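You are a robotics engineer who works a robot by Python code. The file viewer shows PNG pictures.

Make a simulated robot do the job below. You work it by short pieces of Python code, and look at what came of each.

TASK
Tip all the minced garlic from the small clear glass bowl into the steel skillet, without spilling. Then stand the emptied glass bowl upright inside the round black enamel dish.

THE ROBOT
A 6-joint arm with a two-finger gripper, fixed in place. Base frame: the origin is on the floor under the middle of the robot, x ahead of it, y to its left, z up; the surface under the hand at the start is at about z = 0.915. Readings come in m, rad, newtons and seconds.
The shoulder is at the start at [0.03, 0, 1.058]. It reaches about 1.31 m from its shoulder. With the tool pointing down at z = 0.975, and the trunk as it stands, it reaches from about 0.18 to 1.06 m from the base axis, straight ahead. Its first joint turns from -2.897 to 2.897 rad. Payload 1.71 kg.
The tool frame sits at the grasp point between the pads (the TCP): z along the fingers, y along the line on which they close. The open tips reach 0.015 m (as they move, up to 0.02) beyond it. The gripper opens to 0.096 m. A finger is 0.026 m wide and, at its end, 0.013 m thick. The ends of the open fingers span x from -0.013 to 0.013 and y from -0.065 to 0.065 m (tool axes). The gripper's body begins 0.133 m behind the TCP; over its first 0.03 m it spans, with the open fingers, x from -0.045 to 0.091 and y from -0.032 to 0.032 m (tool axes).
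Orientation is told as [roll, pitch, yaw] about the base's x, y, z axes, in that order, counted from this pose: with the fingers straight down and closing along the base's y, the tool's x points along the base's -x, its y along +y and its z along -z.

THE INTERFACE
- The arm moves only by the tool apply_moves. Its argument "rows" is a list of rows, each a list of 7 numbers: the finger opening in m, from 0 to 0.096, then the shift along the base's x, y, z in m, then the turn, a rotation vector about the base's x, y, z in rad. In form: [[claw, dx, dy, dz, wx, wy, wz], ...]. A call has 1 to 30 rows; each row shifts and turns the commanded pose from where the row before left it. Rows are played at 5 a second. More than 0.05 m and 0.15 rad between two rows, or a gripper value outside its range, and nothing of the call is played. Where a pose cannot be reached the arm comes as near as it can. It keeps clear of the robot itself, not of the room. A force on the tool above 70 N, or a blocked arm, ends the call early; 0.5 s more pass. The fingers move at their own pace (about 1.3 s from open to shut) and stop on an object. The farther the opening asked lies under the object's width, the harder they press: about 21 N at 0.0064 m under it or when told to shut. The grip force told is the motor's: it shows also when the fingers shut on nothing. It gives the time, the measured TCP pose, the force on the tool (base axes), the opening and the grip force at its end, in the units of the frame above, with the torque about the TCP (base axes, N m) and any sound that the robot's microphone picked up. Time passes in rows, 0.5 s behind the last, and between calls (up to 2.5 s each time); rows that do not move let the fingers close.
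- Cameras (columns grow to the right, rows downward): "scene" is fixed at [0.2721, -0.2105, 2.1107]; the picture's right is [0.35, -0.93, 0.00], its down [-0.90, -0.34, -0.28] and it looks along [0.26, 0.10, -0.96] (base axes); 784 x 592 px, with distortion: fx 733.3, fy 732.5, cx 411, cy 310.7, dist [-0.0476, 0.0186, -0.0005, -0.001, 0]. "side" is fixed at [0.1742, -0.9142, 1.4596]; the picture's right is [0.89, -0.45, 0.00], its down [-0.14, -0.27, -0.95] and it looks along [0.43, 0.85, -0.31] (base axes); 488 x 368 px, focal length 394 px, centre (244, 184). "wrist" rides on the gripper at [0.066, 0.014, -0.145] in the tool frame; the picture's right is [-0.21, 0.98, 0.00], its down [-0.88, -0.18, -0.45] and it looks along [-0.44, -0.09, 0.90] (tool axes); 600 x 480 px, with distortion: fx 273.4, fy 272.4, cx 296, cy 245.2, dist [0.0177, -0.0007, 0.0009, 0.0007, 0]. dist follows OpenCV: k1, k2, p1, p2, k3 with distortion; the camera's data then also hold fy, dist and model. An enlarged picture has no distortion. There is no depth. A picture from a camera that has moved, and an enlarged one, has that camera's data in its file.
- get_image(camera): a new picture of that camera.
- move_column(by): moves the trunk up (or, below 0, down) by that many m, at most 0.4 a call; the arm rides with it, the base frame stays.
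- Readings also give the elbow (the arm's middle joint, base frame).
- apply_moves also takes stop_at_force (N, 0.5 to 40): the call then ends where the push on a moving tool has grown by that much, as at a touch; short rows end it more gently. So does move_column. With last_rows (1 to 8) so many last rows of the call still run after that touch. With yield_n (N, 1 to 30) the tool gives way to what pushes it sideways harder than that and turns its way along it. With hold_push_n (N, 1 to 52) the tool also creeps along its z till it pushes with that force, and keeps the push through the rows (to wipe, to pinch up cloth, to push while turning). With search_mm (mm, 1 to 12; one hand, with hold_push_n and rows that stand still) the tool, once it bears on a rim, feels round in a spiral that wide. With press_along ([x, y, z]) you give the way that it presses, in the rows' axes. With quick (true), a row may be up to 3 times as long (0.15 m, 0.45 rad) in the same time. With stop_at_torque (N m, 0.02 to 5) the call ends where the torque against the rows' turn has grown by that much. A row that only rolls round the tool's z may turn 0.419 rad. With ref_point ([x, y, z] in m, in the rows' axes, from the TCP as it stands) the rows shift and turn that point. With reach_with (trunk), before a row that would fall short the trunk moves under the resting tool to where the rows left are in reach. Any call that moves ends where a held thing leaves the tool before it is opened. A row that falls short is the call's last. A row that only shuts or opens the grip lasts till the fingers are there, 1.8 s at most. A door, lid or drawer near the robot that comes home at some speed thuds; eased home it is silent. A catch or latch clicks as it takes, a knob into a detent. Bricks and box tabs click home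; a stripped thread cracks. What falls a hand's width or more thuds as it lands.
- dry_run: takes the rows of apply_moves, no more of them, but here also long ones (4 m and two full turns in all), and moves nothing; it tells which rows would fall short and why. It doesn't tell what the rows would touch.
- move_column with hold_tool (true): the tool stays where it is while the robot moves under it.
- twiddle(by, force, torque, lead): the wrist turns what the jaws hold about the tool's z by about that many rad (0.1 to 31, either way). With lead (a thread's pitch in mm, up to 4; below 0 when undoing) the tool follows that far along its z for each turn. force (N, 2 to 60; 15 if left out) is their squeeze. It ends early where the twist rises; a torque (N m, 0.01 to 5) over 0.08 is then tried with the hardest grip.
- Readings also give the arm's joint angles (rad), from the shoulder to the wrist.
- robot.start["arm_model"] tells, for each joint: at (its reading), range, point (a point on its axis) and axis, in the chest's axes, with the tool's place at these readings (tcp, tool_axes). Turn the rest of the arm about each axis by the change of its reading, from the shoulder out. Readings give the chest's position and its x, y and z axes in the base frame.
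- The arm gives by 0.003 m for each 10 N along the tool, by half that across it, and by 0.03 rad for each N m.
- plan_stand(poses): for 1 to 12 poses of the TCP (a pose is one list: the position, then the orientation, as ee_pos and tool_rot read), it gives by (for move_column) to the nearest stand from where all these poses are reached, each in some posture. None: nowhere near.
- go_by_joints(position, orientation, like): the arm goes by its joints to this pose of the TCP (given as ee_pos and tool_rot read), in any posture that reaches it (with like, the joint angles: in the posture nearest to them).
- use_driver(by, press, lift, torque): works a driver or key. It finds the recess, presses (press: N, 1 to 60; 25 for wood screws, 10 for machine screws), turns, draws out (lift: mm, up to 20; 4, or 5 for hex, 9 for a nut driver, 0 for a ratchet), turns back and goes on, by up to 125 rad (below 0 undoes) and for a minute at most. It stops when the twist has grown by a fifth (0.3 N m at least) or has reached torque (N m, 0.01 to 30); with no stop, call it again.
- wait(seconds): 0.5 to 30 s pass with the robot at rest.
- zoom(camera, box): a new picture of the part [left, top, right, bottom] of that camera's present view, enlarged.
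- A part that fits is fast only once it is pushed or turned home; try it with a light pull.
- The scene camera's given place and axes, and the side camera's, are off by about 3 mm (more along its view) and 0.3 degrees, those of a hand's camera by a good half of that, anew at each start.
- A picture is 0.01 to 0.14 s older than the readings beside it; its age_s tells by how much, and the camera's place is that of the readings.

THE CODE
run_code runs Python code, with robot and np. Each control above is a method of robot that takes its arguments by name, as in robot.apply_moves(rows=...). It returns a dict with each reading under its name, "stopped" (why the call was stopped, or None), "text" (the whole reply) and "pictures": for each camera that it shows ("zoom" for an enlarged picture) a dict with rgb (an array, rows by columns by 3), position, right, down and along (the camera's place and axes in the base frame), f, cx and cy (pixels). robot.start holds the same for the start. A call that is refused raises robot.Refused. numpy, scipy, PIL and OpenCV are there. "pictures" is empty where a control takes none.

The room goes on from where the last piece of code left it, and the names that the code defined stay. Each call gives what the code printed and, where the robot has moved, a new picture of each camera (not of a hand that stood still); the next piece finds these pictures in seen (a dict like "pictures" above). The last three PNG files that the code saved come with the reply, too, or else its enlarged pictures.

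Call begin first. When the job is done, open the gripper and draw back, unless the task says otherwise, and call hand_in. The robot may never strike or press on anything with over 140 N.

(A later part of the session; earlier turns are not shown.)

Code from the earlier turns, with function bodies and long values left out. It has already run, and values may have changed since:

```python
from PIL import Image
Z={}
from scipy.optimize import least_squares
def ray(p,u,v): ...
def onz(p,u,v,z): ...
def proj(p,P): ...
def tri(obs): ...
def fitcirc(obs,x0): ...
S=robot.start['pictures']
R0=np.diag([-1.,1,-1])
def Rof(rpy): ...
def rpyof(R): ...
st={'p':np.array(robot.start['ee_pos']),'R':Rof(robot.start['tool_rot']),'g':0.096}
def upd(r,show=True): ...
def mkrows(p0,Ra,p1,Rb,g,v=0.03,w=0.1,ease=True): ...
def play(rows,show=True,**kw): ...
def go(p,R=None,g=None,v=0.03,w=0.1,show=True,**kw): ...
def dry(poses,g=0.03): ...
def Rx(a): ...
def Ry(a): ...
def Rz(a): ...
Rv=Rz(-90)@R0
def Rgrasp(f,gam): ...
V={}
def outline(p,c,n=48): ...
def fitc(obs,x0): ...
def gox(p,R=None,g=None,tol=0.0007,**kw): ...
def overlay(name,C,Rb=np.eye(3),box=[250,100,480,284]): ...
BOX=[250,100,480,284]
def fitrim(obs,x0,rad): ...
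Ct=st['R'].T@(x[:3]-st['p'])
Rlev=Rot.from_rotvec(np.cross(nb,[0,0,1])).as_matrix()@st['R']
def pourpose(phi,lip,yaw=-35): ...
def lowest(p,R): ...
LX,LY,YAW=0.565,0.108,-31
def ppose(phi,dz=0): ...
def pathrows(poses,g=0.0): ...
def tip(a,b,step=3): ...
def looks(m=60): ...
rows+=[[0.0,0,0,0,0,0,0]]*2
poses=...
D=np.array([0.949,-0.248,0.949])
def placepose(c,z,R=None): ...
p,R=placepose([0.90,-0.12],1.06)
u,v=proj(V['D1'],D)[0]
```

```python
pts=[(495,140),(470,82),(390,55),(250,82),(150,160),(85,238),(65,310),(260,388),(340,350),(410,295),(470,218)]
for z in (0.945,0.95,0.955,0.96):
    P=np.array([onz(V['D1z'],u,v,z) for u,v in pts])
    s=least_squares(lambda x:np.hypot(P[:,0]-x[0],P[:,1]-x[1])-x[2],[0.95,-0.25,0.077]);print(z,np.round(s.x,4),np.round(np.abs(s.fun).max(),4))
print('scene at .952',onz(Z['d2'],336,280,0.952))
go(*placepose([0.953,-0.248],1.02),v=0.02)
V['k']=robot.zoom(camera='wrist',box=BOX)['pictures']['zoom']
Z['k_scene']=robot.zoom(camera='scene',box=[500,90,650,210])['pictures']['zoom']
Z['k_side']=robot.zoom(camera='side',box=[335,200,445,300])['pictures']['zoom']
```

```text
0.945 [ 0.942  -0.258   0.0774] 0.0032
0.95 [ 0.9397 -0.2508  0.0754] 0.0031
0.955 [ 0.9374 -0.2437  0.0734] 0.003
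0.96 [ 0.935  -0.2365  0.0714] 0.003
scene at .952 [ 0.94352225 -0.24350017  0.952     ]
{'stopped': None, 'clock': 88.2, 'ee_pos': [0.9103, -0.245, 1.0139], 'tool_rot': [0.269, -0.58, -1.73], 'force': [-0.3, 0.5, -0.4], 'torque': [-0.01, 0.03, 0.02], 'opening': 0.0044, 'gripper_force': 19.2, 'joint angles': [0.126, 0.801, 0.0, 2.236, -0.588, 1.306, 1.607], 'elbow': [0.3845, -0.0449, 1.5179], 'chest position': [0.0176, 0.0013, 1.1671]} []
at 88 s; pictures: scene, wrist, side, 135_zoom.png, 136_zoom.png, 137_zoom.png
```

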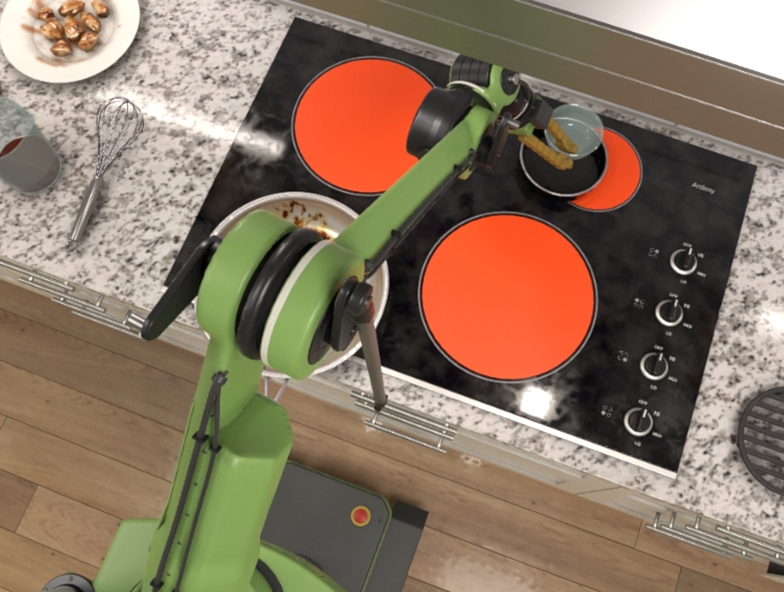

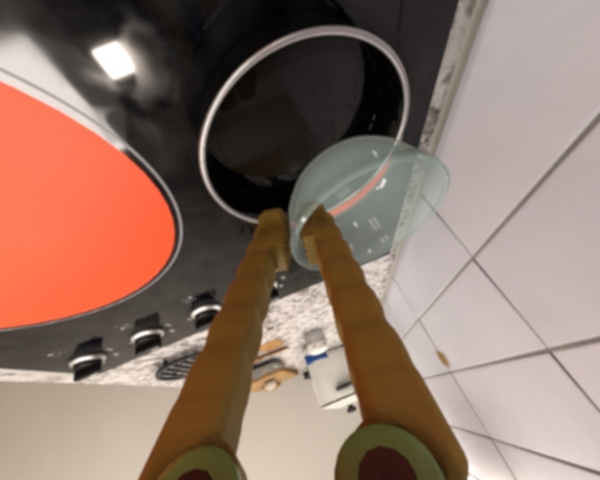

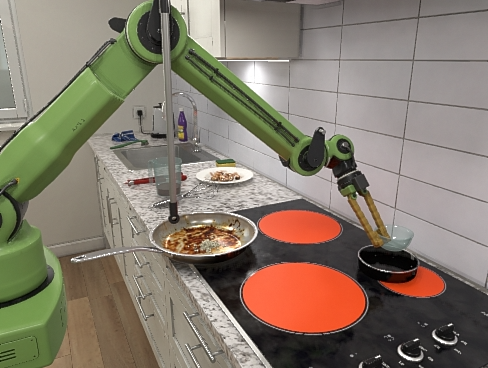

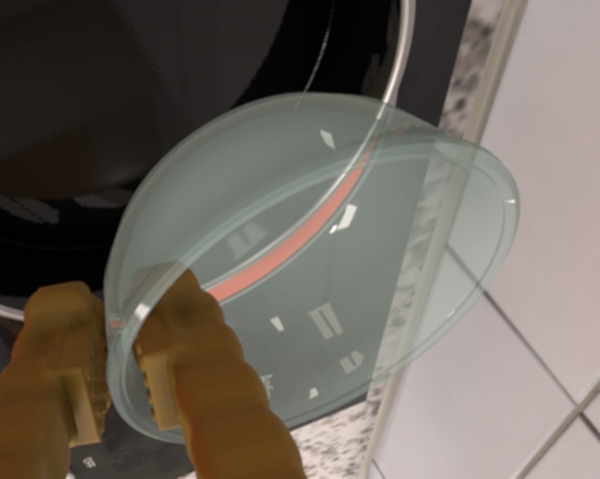

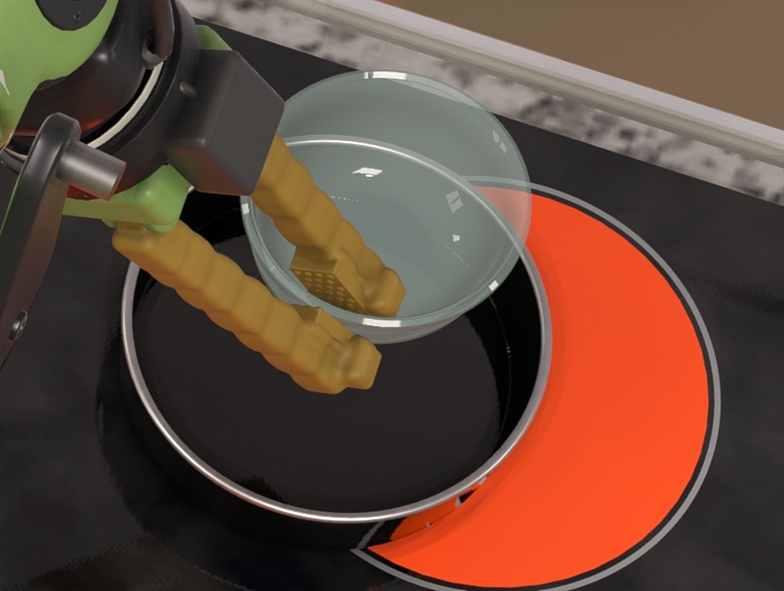

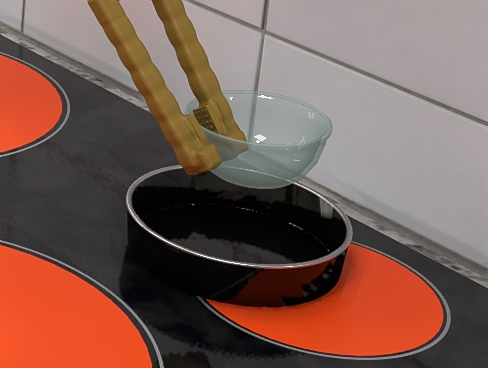

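```python
W=seen['wrist']
pts2=[(202,155),(215,107),(245,67),(285,41),(330,30),(375,40),(400,68),(407,100),(400,135),(380,170),(215,195),(245,217)]
Df,e=fitc([(V['D1z'],pts),(W,pts2)],[0.94,-0.25,0.95,0.076]);print(np.round(Df,4),e)
tgt=[Df[0]+0.008,Df[1]]
gox(*placepose(tgt,1.0),v=0.012)
r=go(*placepose(tgt,0.972),v=0.006,stop_at_force=3)
robot.zoom(camera='scene',box=[500,100,650,220])
robot.zoom(camera='side',box=[340,215,440,300]);
```

```text
[ 0.9435 -0.2558  0.9457  0.0766] [-2.  -2.1 -1.4  2.7  0.1  0.8 -0.1  3.1  2.4 -0.1 -2.3 -0.2 -0.5  0.1
  0.2  0.4  0.6  0.2  0.1 -0.1  0.3 -0.5 -1.2]
{'stopped': None, 'clock': 89.3, 'ee_pos': [0.9092, -0.2516, 0.9948], 'tool_rot': [0.269, -0.582, -1.73], 'force': [0.6, 0.3, -0.3], 'torque': [0.0, 0.04, -0.04], 'opening': 0.0044, 'gripper_force': 19.1, 'joint angles': [0.133, 0.826, 0.0, 2.262, -0.586, 1.302, 1.602], 'elbow': [0.395, -0.0495, 1.5043], 'chest position': [0.0177, 0.0013, 1.1671]} []
{'stopped': None, 'clock': 91.1, 'ee_pos': [0.9072, -0.2528, 0.9666], 'tool_rot': [0.269, -0.582, -1.73], 'force': [-0.1, 0.2, -1.2], 'torque': [0.0, 0.05, 0.02], 'opening': 0.0044, 'gripper_force': 19.6, 'joint angles': [0.134, 0.862, 0.0, 2.304, -0.586, 1.3, 1.6], 'elbow': [0.4055, -0.0526, 1.4914], 'chest position': [0.0178, 0.0014, 1.1671]} []
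at 91 s; pictures: scene, wrist, side, 141_zoom.png, 142_zoom.png
```

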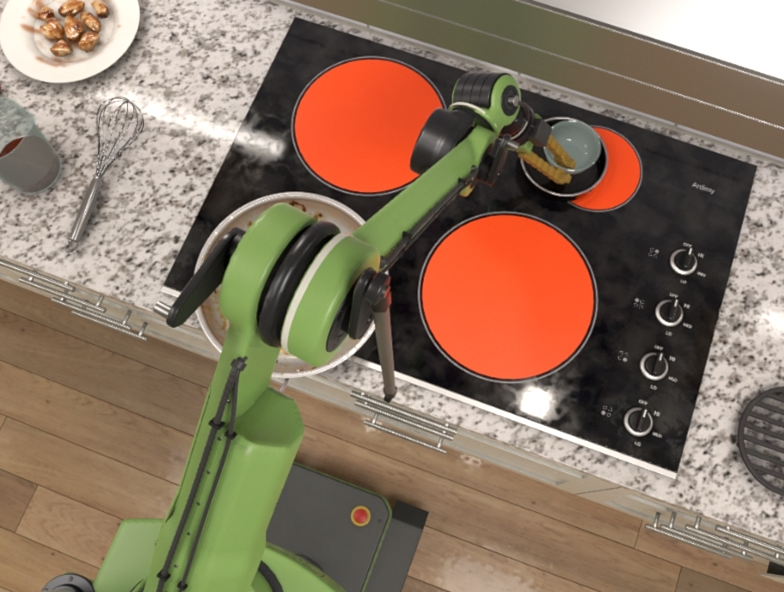

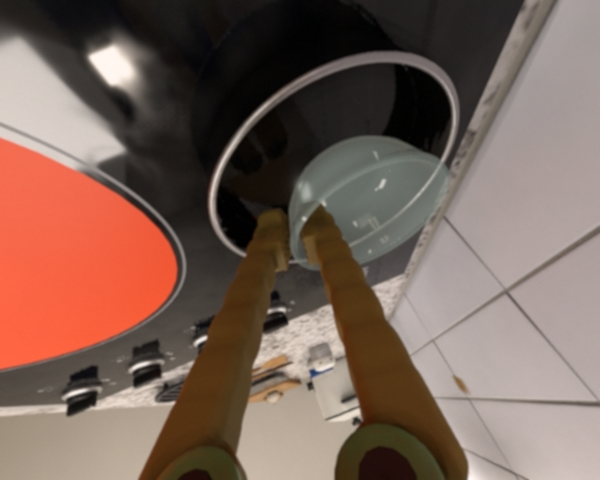

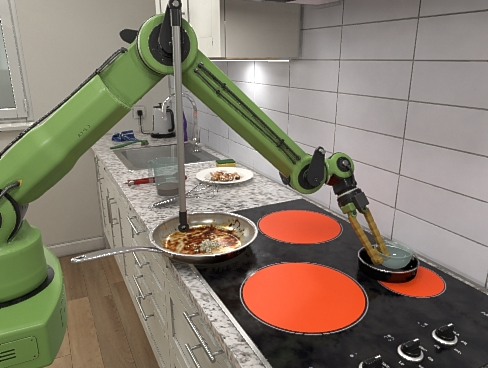

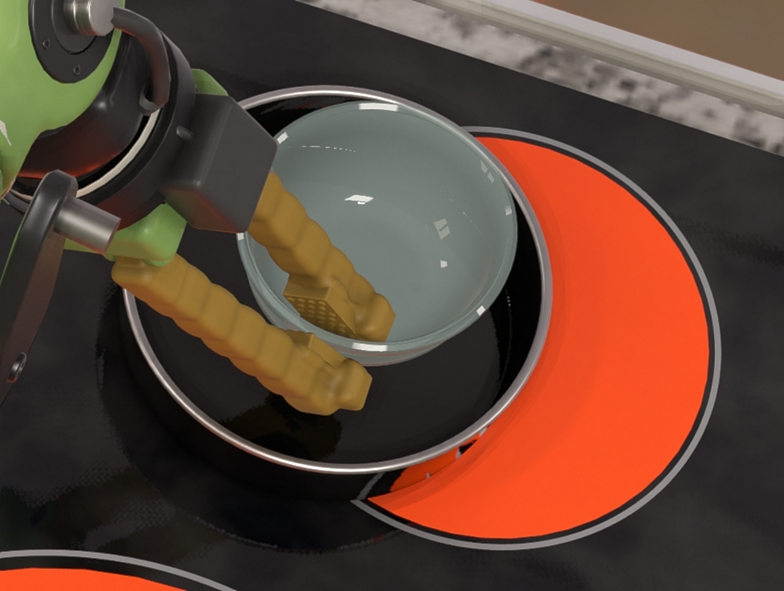

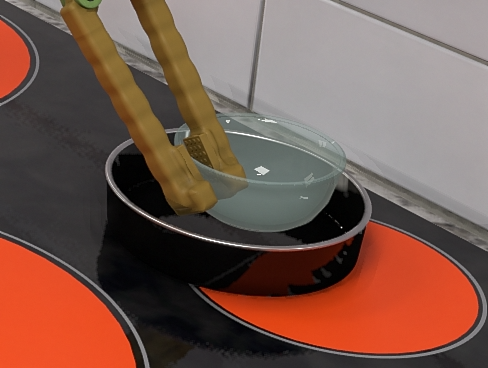

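```python
go(st['p']+[-0.002,0.002,-0.006],Rlev,v=0.004,stop_at_force=3)
r=play([[0.0,0,0,-0.001,0,0,0]]*18,stop_at_force=2.0);print(r['text'])
r=upd(robot.wait(seconds=0.6));print(r['text'])
robot.zoom(camera='wrist',box=BOX)
robot.zoom(camera='side',box=[340,215,440,300]);
```

```text
{'stopped': None, 'clock': 92.3, 'ee_pos': [0.9073, -0.2506, 0.9605], 'tool_rot': [0.276, -0.576, -1.732], 'force': [-0.2, 0.5, -0.3], 'torque': [-0.01, 0.01, 0.02], 'opening': 0.0044, 'gripper_force': 19.3, 'joint angles': [0.134, 0.867, 0.0, 2.316, -0.583, 1.297, 1.604], 'elbow': [0.4071, -0.0518, 1.4929], 'chest position': [0.0186, 0.0003, 1.1669]} []
{'stopped': "stopped in row 10: the force on the tool changed by as much as was asked; the commanded pose now lies on the row's line, as far along as the tool got", 'clock': 94.9, 'ee_pos': [0.9064, -0.2524, 0.9534], 'tool_rot': [0.276, -0.576, -1.732], 'force': [-0.7, -0.3, -0.6], 'torque': [-0.01, 0.02, 0.02], 'opening': 0.0044, 'gripper_force': 19.0, 'joint angles': [0.134, 0.878, 0.0, 2.328, -0.583, 1.297, 1.604], 'elbow': [0.4125, -0.0493, 1.4856], 'chest position': [0.0184, 0.0003, 1.1669]} []
clock: 94.9
ee_pos: [0.9064, -0.2524, 0.9534]
tool_rot: [0.276, -0.576, -1.732]
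force: [-0.7, -0.3, -0.6]
torque: [-0.01, 0.02, 0.02]
opening: 0.0044
gripper_force: 19.0
joint angles: [0.134, 0.878, 0.0, 2.328, -0.583, 1.297, 1.604]
elbow: [0.4125, -0.0493, 1.4856]
joints allow a turn about the tool's z of: [1.396, -4.538]
trunk travel left (down, up): [-0.335, 0.055]
chest position: [0.0184, 0.0003, 1.1669]
chest axes: [[0.9999, 0.0, -0.0159], [0.0, 1.0, 0.0001], [0.0159, -0.0001, 0.9999]]
stopped in row 10: the force on the tool changed by as much as was asked; the commanded pose now lies on the row's line, as far along as the tool got
{'stopped': None, 'clock': 95.5, 'ee_pos': [0.9065, -0.2524, 0.9535], 'tool_rot': [0.276, -0.576, -1.732], 'force': [-0.3, -0.4, -0.6], 'torque': [-0.03, 0.04, 0.01], 'opening': 0.0044, 'gripper_force': 18.9, 'joint angles': [0.134, 0.878, 0.0, 2.328, -0.583, 1.297, 1.604], 'elbow': [0.4125, -0.0493, 1.4856], 'chest position': [0.0184, 0.0004, 1.1669]} []
clock: 95.5
ee_pos: [0.9065, -0.2524, 0.9535]
tool_rot: [0.276, -0.576, -1.732]
force: [-0.3, -0.4, -0.6]
mean force: [-0.34, -0.33, -1.05]
torque: [-0.03, 0.04, 0.01]
opening: 0.0044
gripper_force: 18.9
joint angles: [0.134, 0.878, 0.0, 2.328, -0.583, 1.297, 1.604]
elbow: [0.4125, -0.0493, 1.4856]
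trunk travel left (down, up): [-0.335, 0.055]
chest position: [0.0184, 0.0004, 1.1669]
chest axes: [[0.9999, 0.0, -0.0159], [0.0, 1.0, 0.0], [0.0159, 0.0, 0.9999]]
at 95 s; pictures: scene, wrist, side, 147_zoom.png, 148_zoom.png
```

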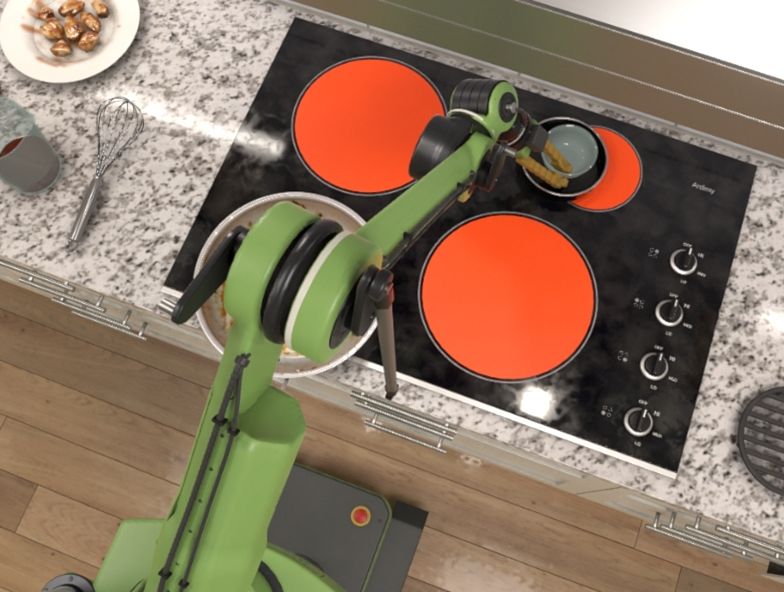

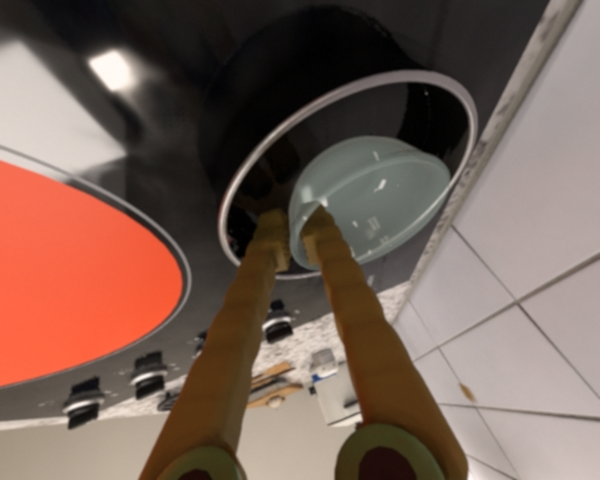

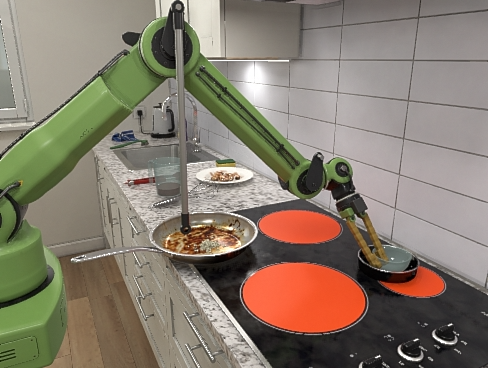

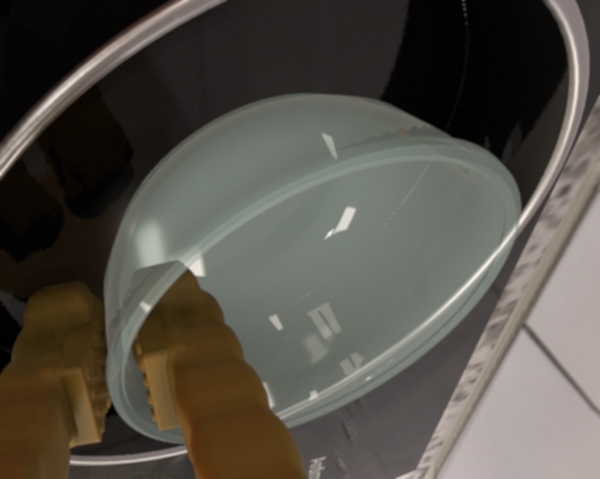

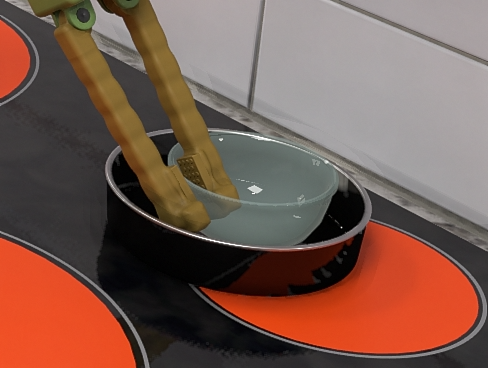

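```python
for i in range(6):
    r=play([[0.0,0,0,-0.0007,0,0,0]]+[[0.0,0,0,0,0,0,0]]*4,show=False)
    mf=r.get('mean force');print(r['ee_pos'],mf,r['torque'],r['stopped'])
    if mf is None or mf[2]>-0.3: break
```

```text
[0.9073, -0.2515, 0.9531] [-0.09, -0.44, 0.2] [0.01, 0.02, -0.01] None
at 97 s; pictures: scene, wrist, side
```

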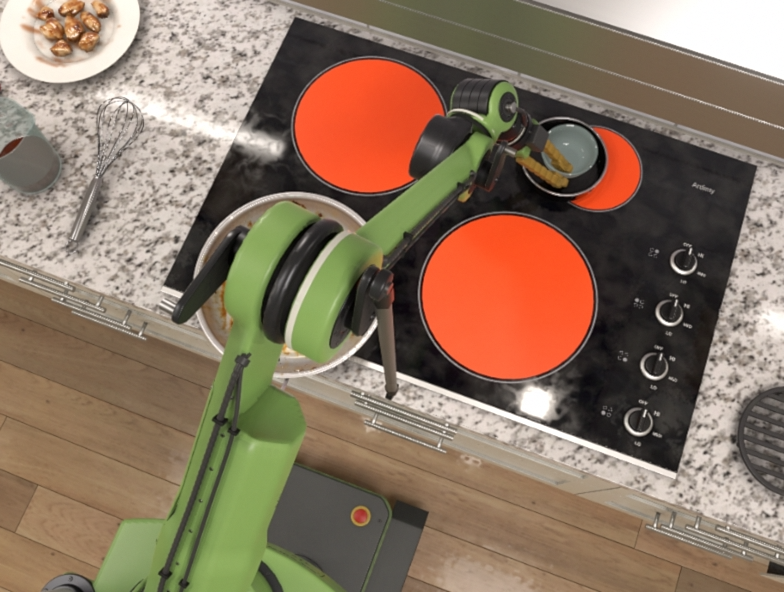

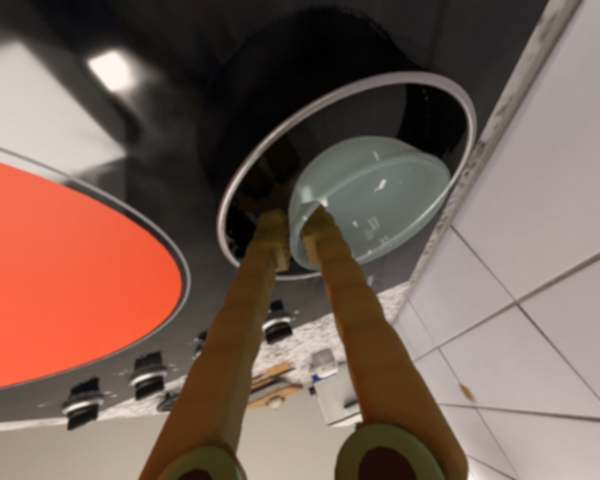

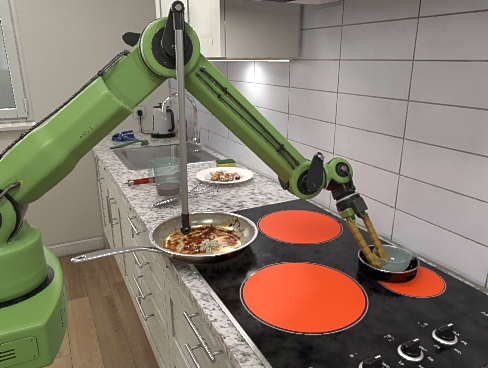

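```python
play([[0.008,0,0,0,0,0,0],[0.012,0,0,0,0,0,0],[0.016,0,0,0,0,0,0],[0.021,0,0,0,0,0,0],[0.021,0,0,0,0,0,0]]);st['g']=0.021
robot.zoom(camera='wrist',box=[200,100,480,324])
robot.zoom(camera='scene',box=[500,100,650,220])
robot.zoom(camera='side',box=[340,215,440,300]);
```

```text
{'stopped': None, 'clock': 98.1, 'ee_pos': [0.9071, -0.2503, 0.9515], 'tool_rot': [0.275, -0.576, -1.732], 'force': [-0.3, -0.6, 0.4], 'torque': [0.0, -0.01, -0.02], 'opening': 0.0204, 'gripper_force': 0.2, 'joint angles': [0.134, 0.88, 0.0, 2.327, -0.583, 1.299, 1.602], 'elbow': [0.4113, -0.0534, 1.4877], 'chest position': [0.0183, 0.0004, 1.1669]} []
at 98 s; pictures: scene, wrist, side, 153_zoom.png, 154_zoom.png, 155_zoom.png
```

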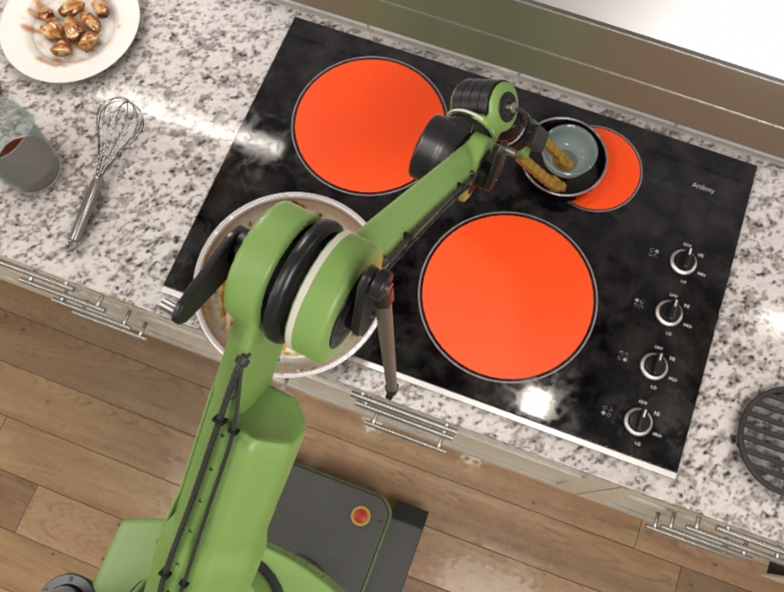

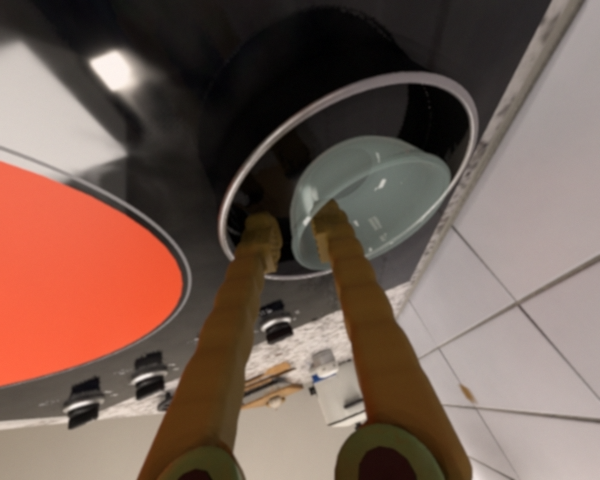

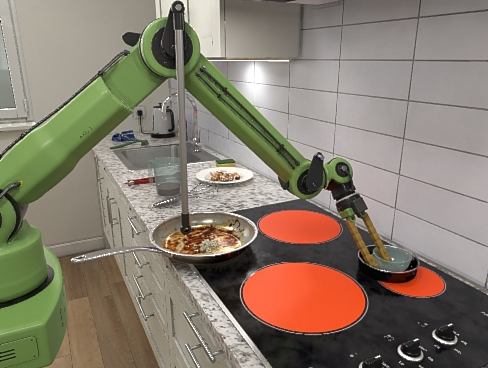

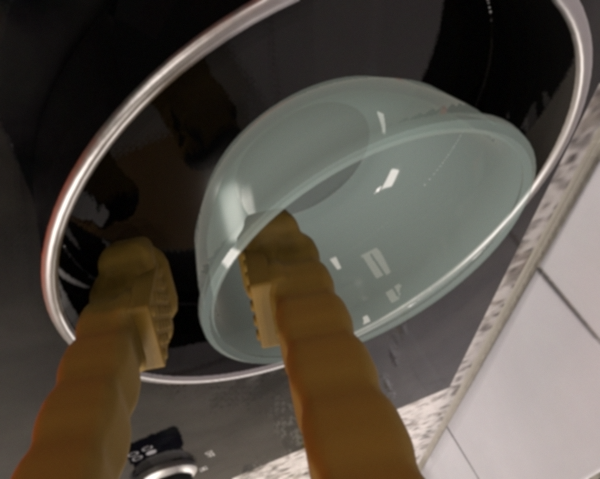

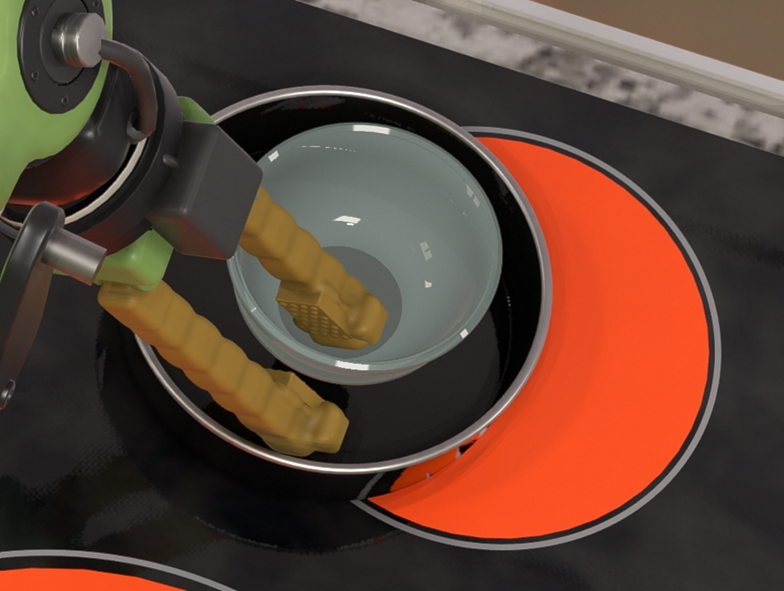

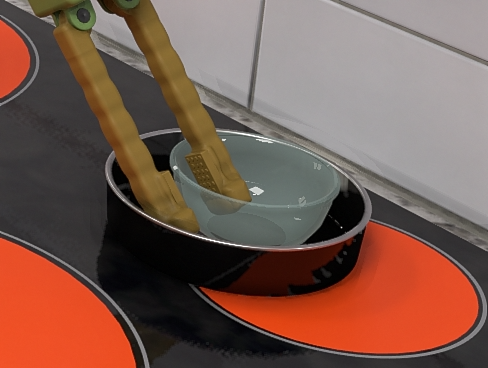

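```python
r=go(st['p']+[-0.009,0.001,0.045],st['R'],v=0.006,stop_at_force=3)
if not r['stopped']:
    go(st['p']+[-0.01,0,0.05],st['R'],v=0.02)
    go([0.93,-0.255,1.07],Rv,g=0.096,v=0.02,w=0.08)
    W=robot.get_image(camera='wrist')['pictures']['wrist']
    u,v=proj(W,[0.945,-0.252,0.94])[0]
    robot.zoom(camera='wrist',box=[int(u-100),int(v-80),int(u+100),int(v+80)])
    robot.zoom(camera='side',box=[340,215,440,300]);
```

```text
{'stopped': None, 'clock': 100.7, 'ee_pos': [0.898, -0.2493, 0.9985], 'tool_rot': [0.275, -0.576, -1.732], 'force': [-0.4, 0.2, 0.1], 'torque': [0.0, -0.01, 0.03], 'opening': 0.0204, 'gripper_force': 0.1, 'joint angles': [0.134, 0.805, 0.0, 2.278, -0.581, 1.299, 1.602], 'elbow': [0.3885, -0.0498, 1.5155], 'chest position': [0.0181, 0.0004, 1.1669]} []
{'stopped': None, 'clock': 102.1, 'ee_pos': [0.8882, -0.25, 1.0485], 'tool_rot': [0.273, -0.576, -1.732], 'force': [-0.2, -0.7, -0.3], 'torque': [0.03, -0.02, -0.02], 'opening': 0.0204, 'gripper_force': 0.1, 'joint angles': [0.136, 0.726, 0.0, 2.215, -0.581, 1.299, 1.6], 'elbow': [0.3587, -0.0448, 1.5389], 'chest position': [0.0183, 0.0004, 1.1669]} []
{'stopped': None, 'clock': 104.5, 'ee_pos': [0.9294, -0.2537, 1.0693], 'tool_rot': [0.003, -0.002, -1.568], 'force': [0.1, 0.5, -1.1], 'torque': [0.02, 0.0, 0.0], 'opening': 0.0957, 'gripper_force': 0.1, 'joint angles': [0.281, 0.866, 0.0, 1.915, 0.007, 1.553, 1.286], 'elbow': [0.3966, -0.1055, 1.491], 'chest position': [0.0183, 0.0004, 1.1669]} []
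at 104 s; pictures: scene, wrist, side, 161_zoom.png, 162_zoom.png
```

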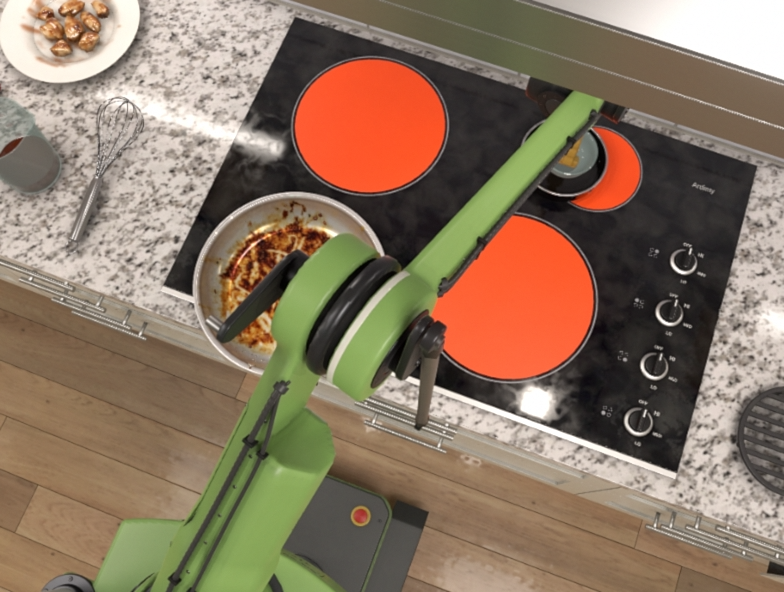

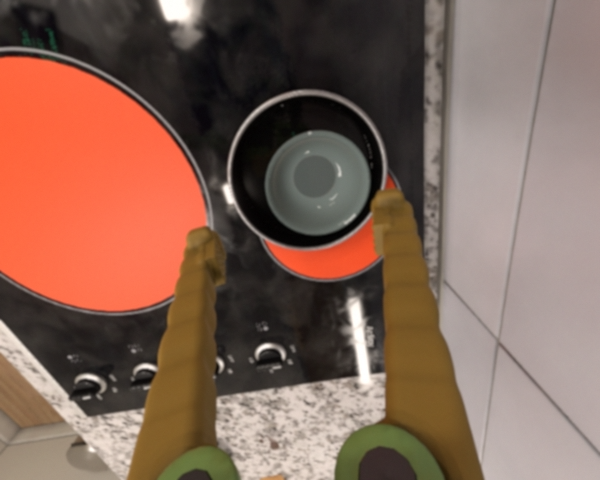

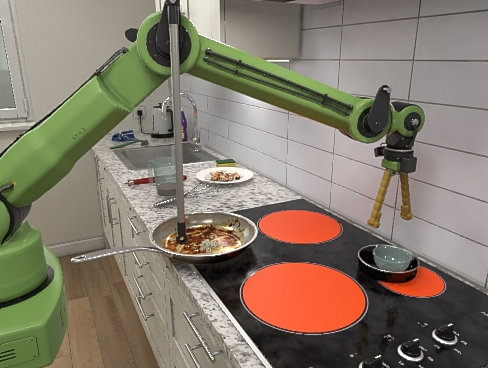

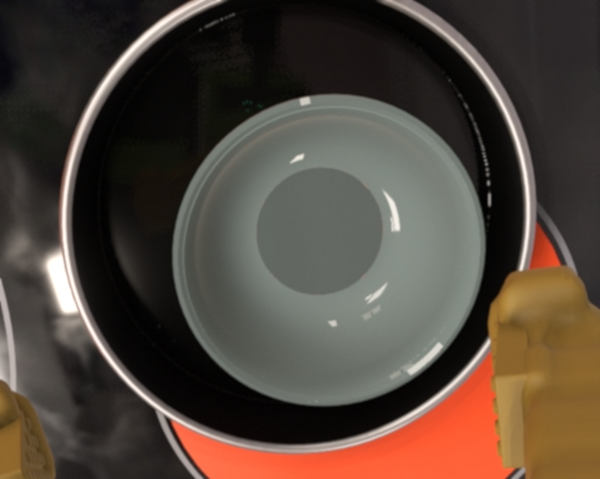

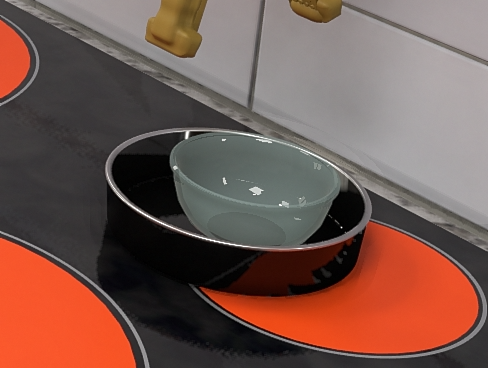

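```python
go([0.66,-0.12,1.12],Rv,v=0.03)
upd(robot.move_column(by=-0.10,hold_tool=True))
W2=robot.get_image(camera='wrist')['pictures']['wrist']
go([0.52,-0.42,1.13],Rz(-30)@R0,v=0.03)
F=robot.get_image(camera='scene')['pictures']['scene']
robot.zoom(camera='scene',box=[130,140,480,420])
robot.zoom(camera='scene',box=[270,30,660,240])
Image.fromarray(np.hstack([S['scene']['rgb'],F['rgb']])).save('cmp.png') if False else None
robot.zoom(camera='side',box=[140,190,290,300]);
```

```text
{'stopped': None, 'clock': 107.6, 'ee_pos': [0.6619, -0.122, 1.1174], 'tool_rot': [0.006, 0.006, -1.567], 'force': [0.3, 0.3, 0.0], 'torque': [0.04, 0.02, 0.02], 'opening': 0.0957, 'gripper_force': 0.0, 'joint angles': [0.199, 0.29, 0.0, 2.183, 0.009, 1.55, 1.37], 'elbow': [0.1665, -0.0276, 1.6478], 'chest position': [0.0184, 0.0003, 1.1669]} []
{'stopped': None, 'clock': 109.6, 'ee_pos': [0.6613, -0.1204, 1.118], 'tool_rot': [0.005, 0.005, -1.569], 'force': [0.1, 1.1, 0.5], 'torque': [0.02, 0.04, 0.04], 'opening': 0.0957, 'gripper_force': 0.0, 'joint angles': [0.199, 0.192, 0.0, 1.969, 0.01, 1.552, 1.37], 'elbow': [0.1255, -0.0182, 1.5621], 'chest position': [0.0167, -0.0001, 1.0695]} []
{'stopped': None, 'clock': 112.9, 'ee_pos': [0.5197, -0.4208, 1.1314], 'tool_rot': [-0.004, 0.007, -0.526], 'force': [-0.1, 0.3, -0.8], 'torque': [0.0, -0.01, 0.0], 'opening': 0.0957, 'gripper_force': 0.1, 'joint angles': [0.731, 0.204, 0.0, 1.943, 0.005, 1.566, -0.206], 'elbow': [0.1027, -0.0668, 1.5616], 'chest position': [0.0166, -0.0001, 1.0694]} []
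at 113 s; pictures: scene, wrist, side, 169_zoom.png, 170_zoom.png, 171_zoom.png
```

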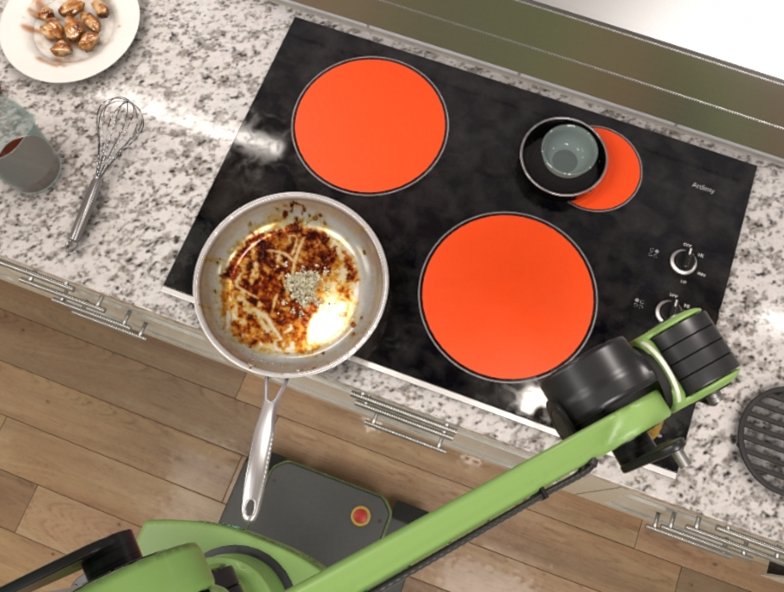

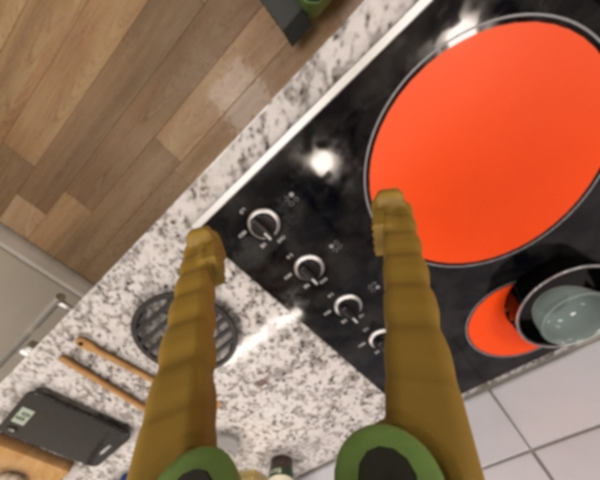

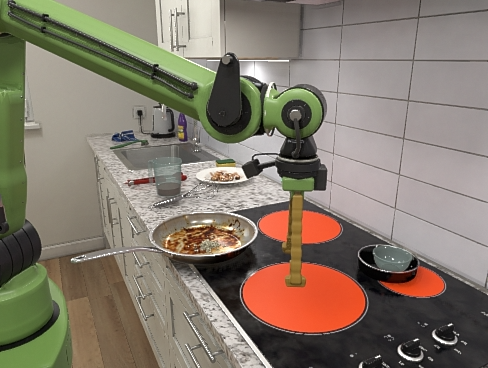

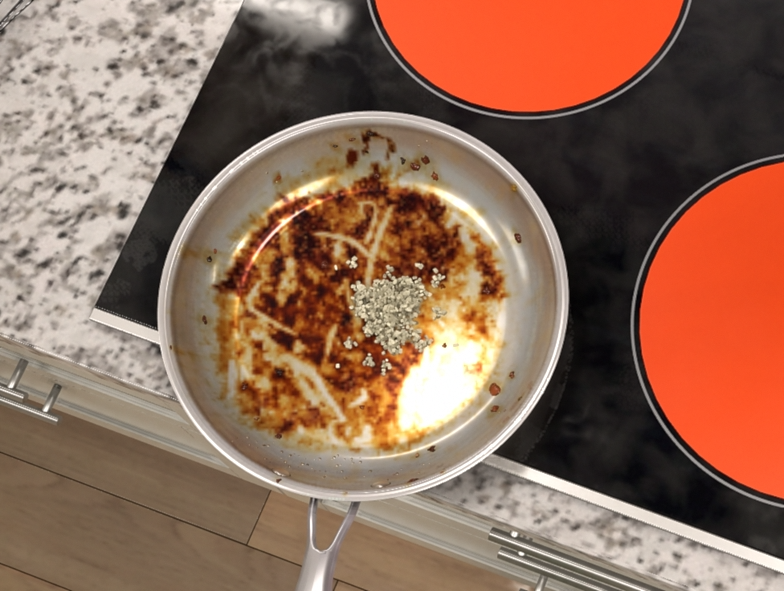

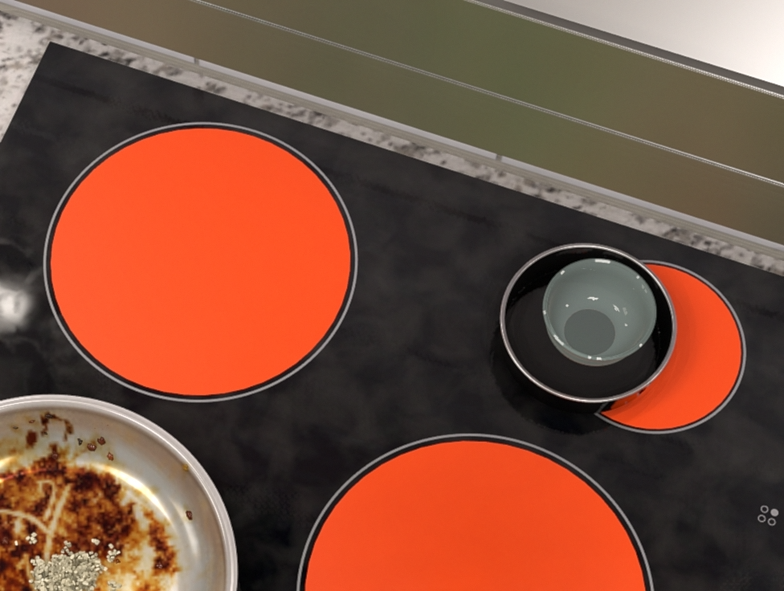

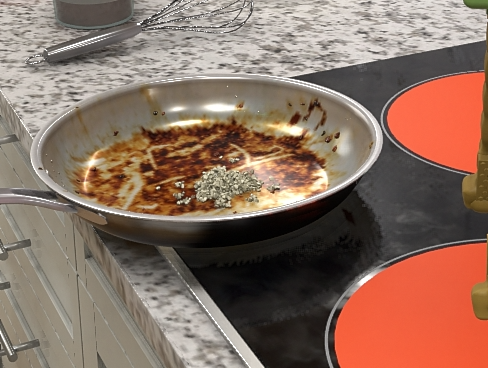

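Request:
hand_in()

```text
Handed in.
```

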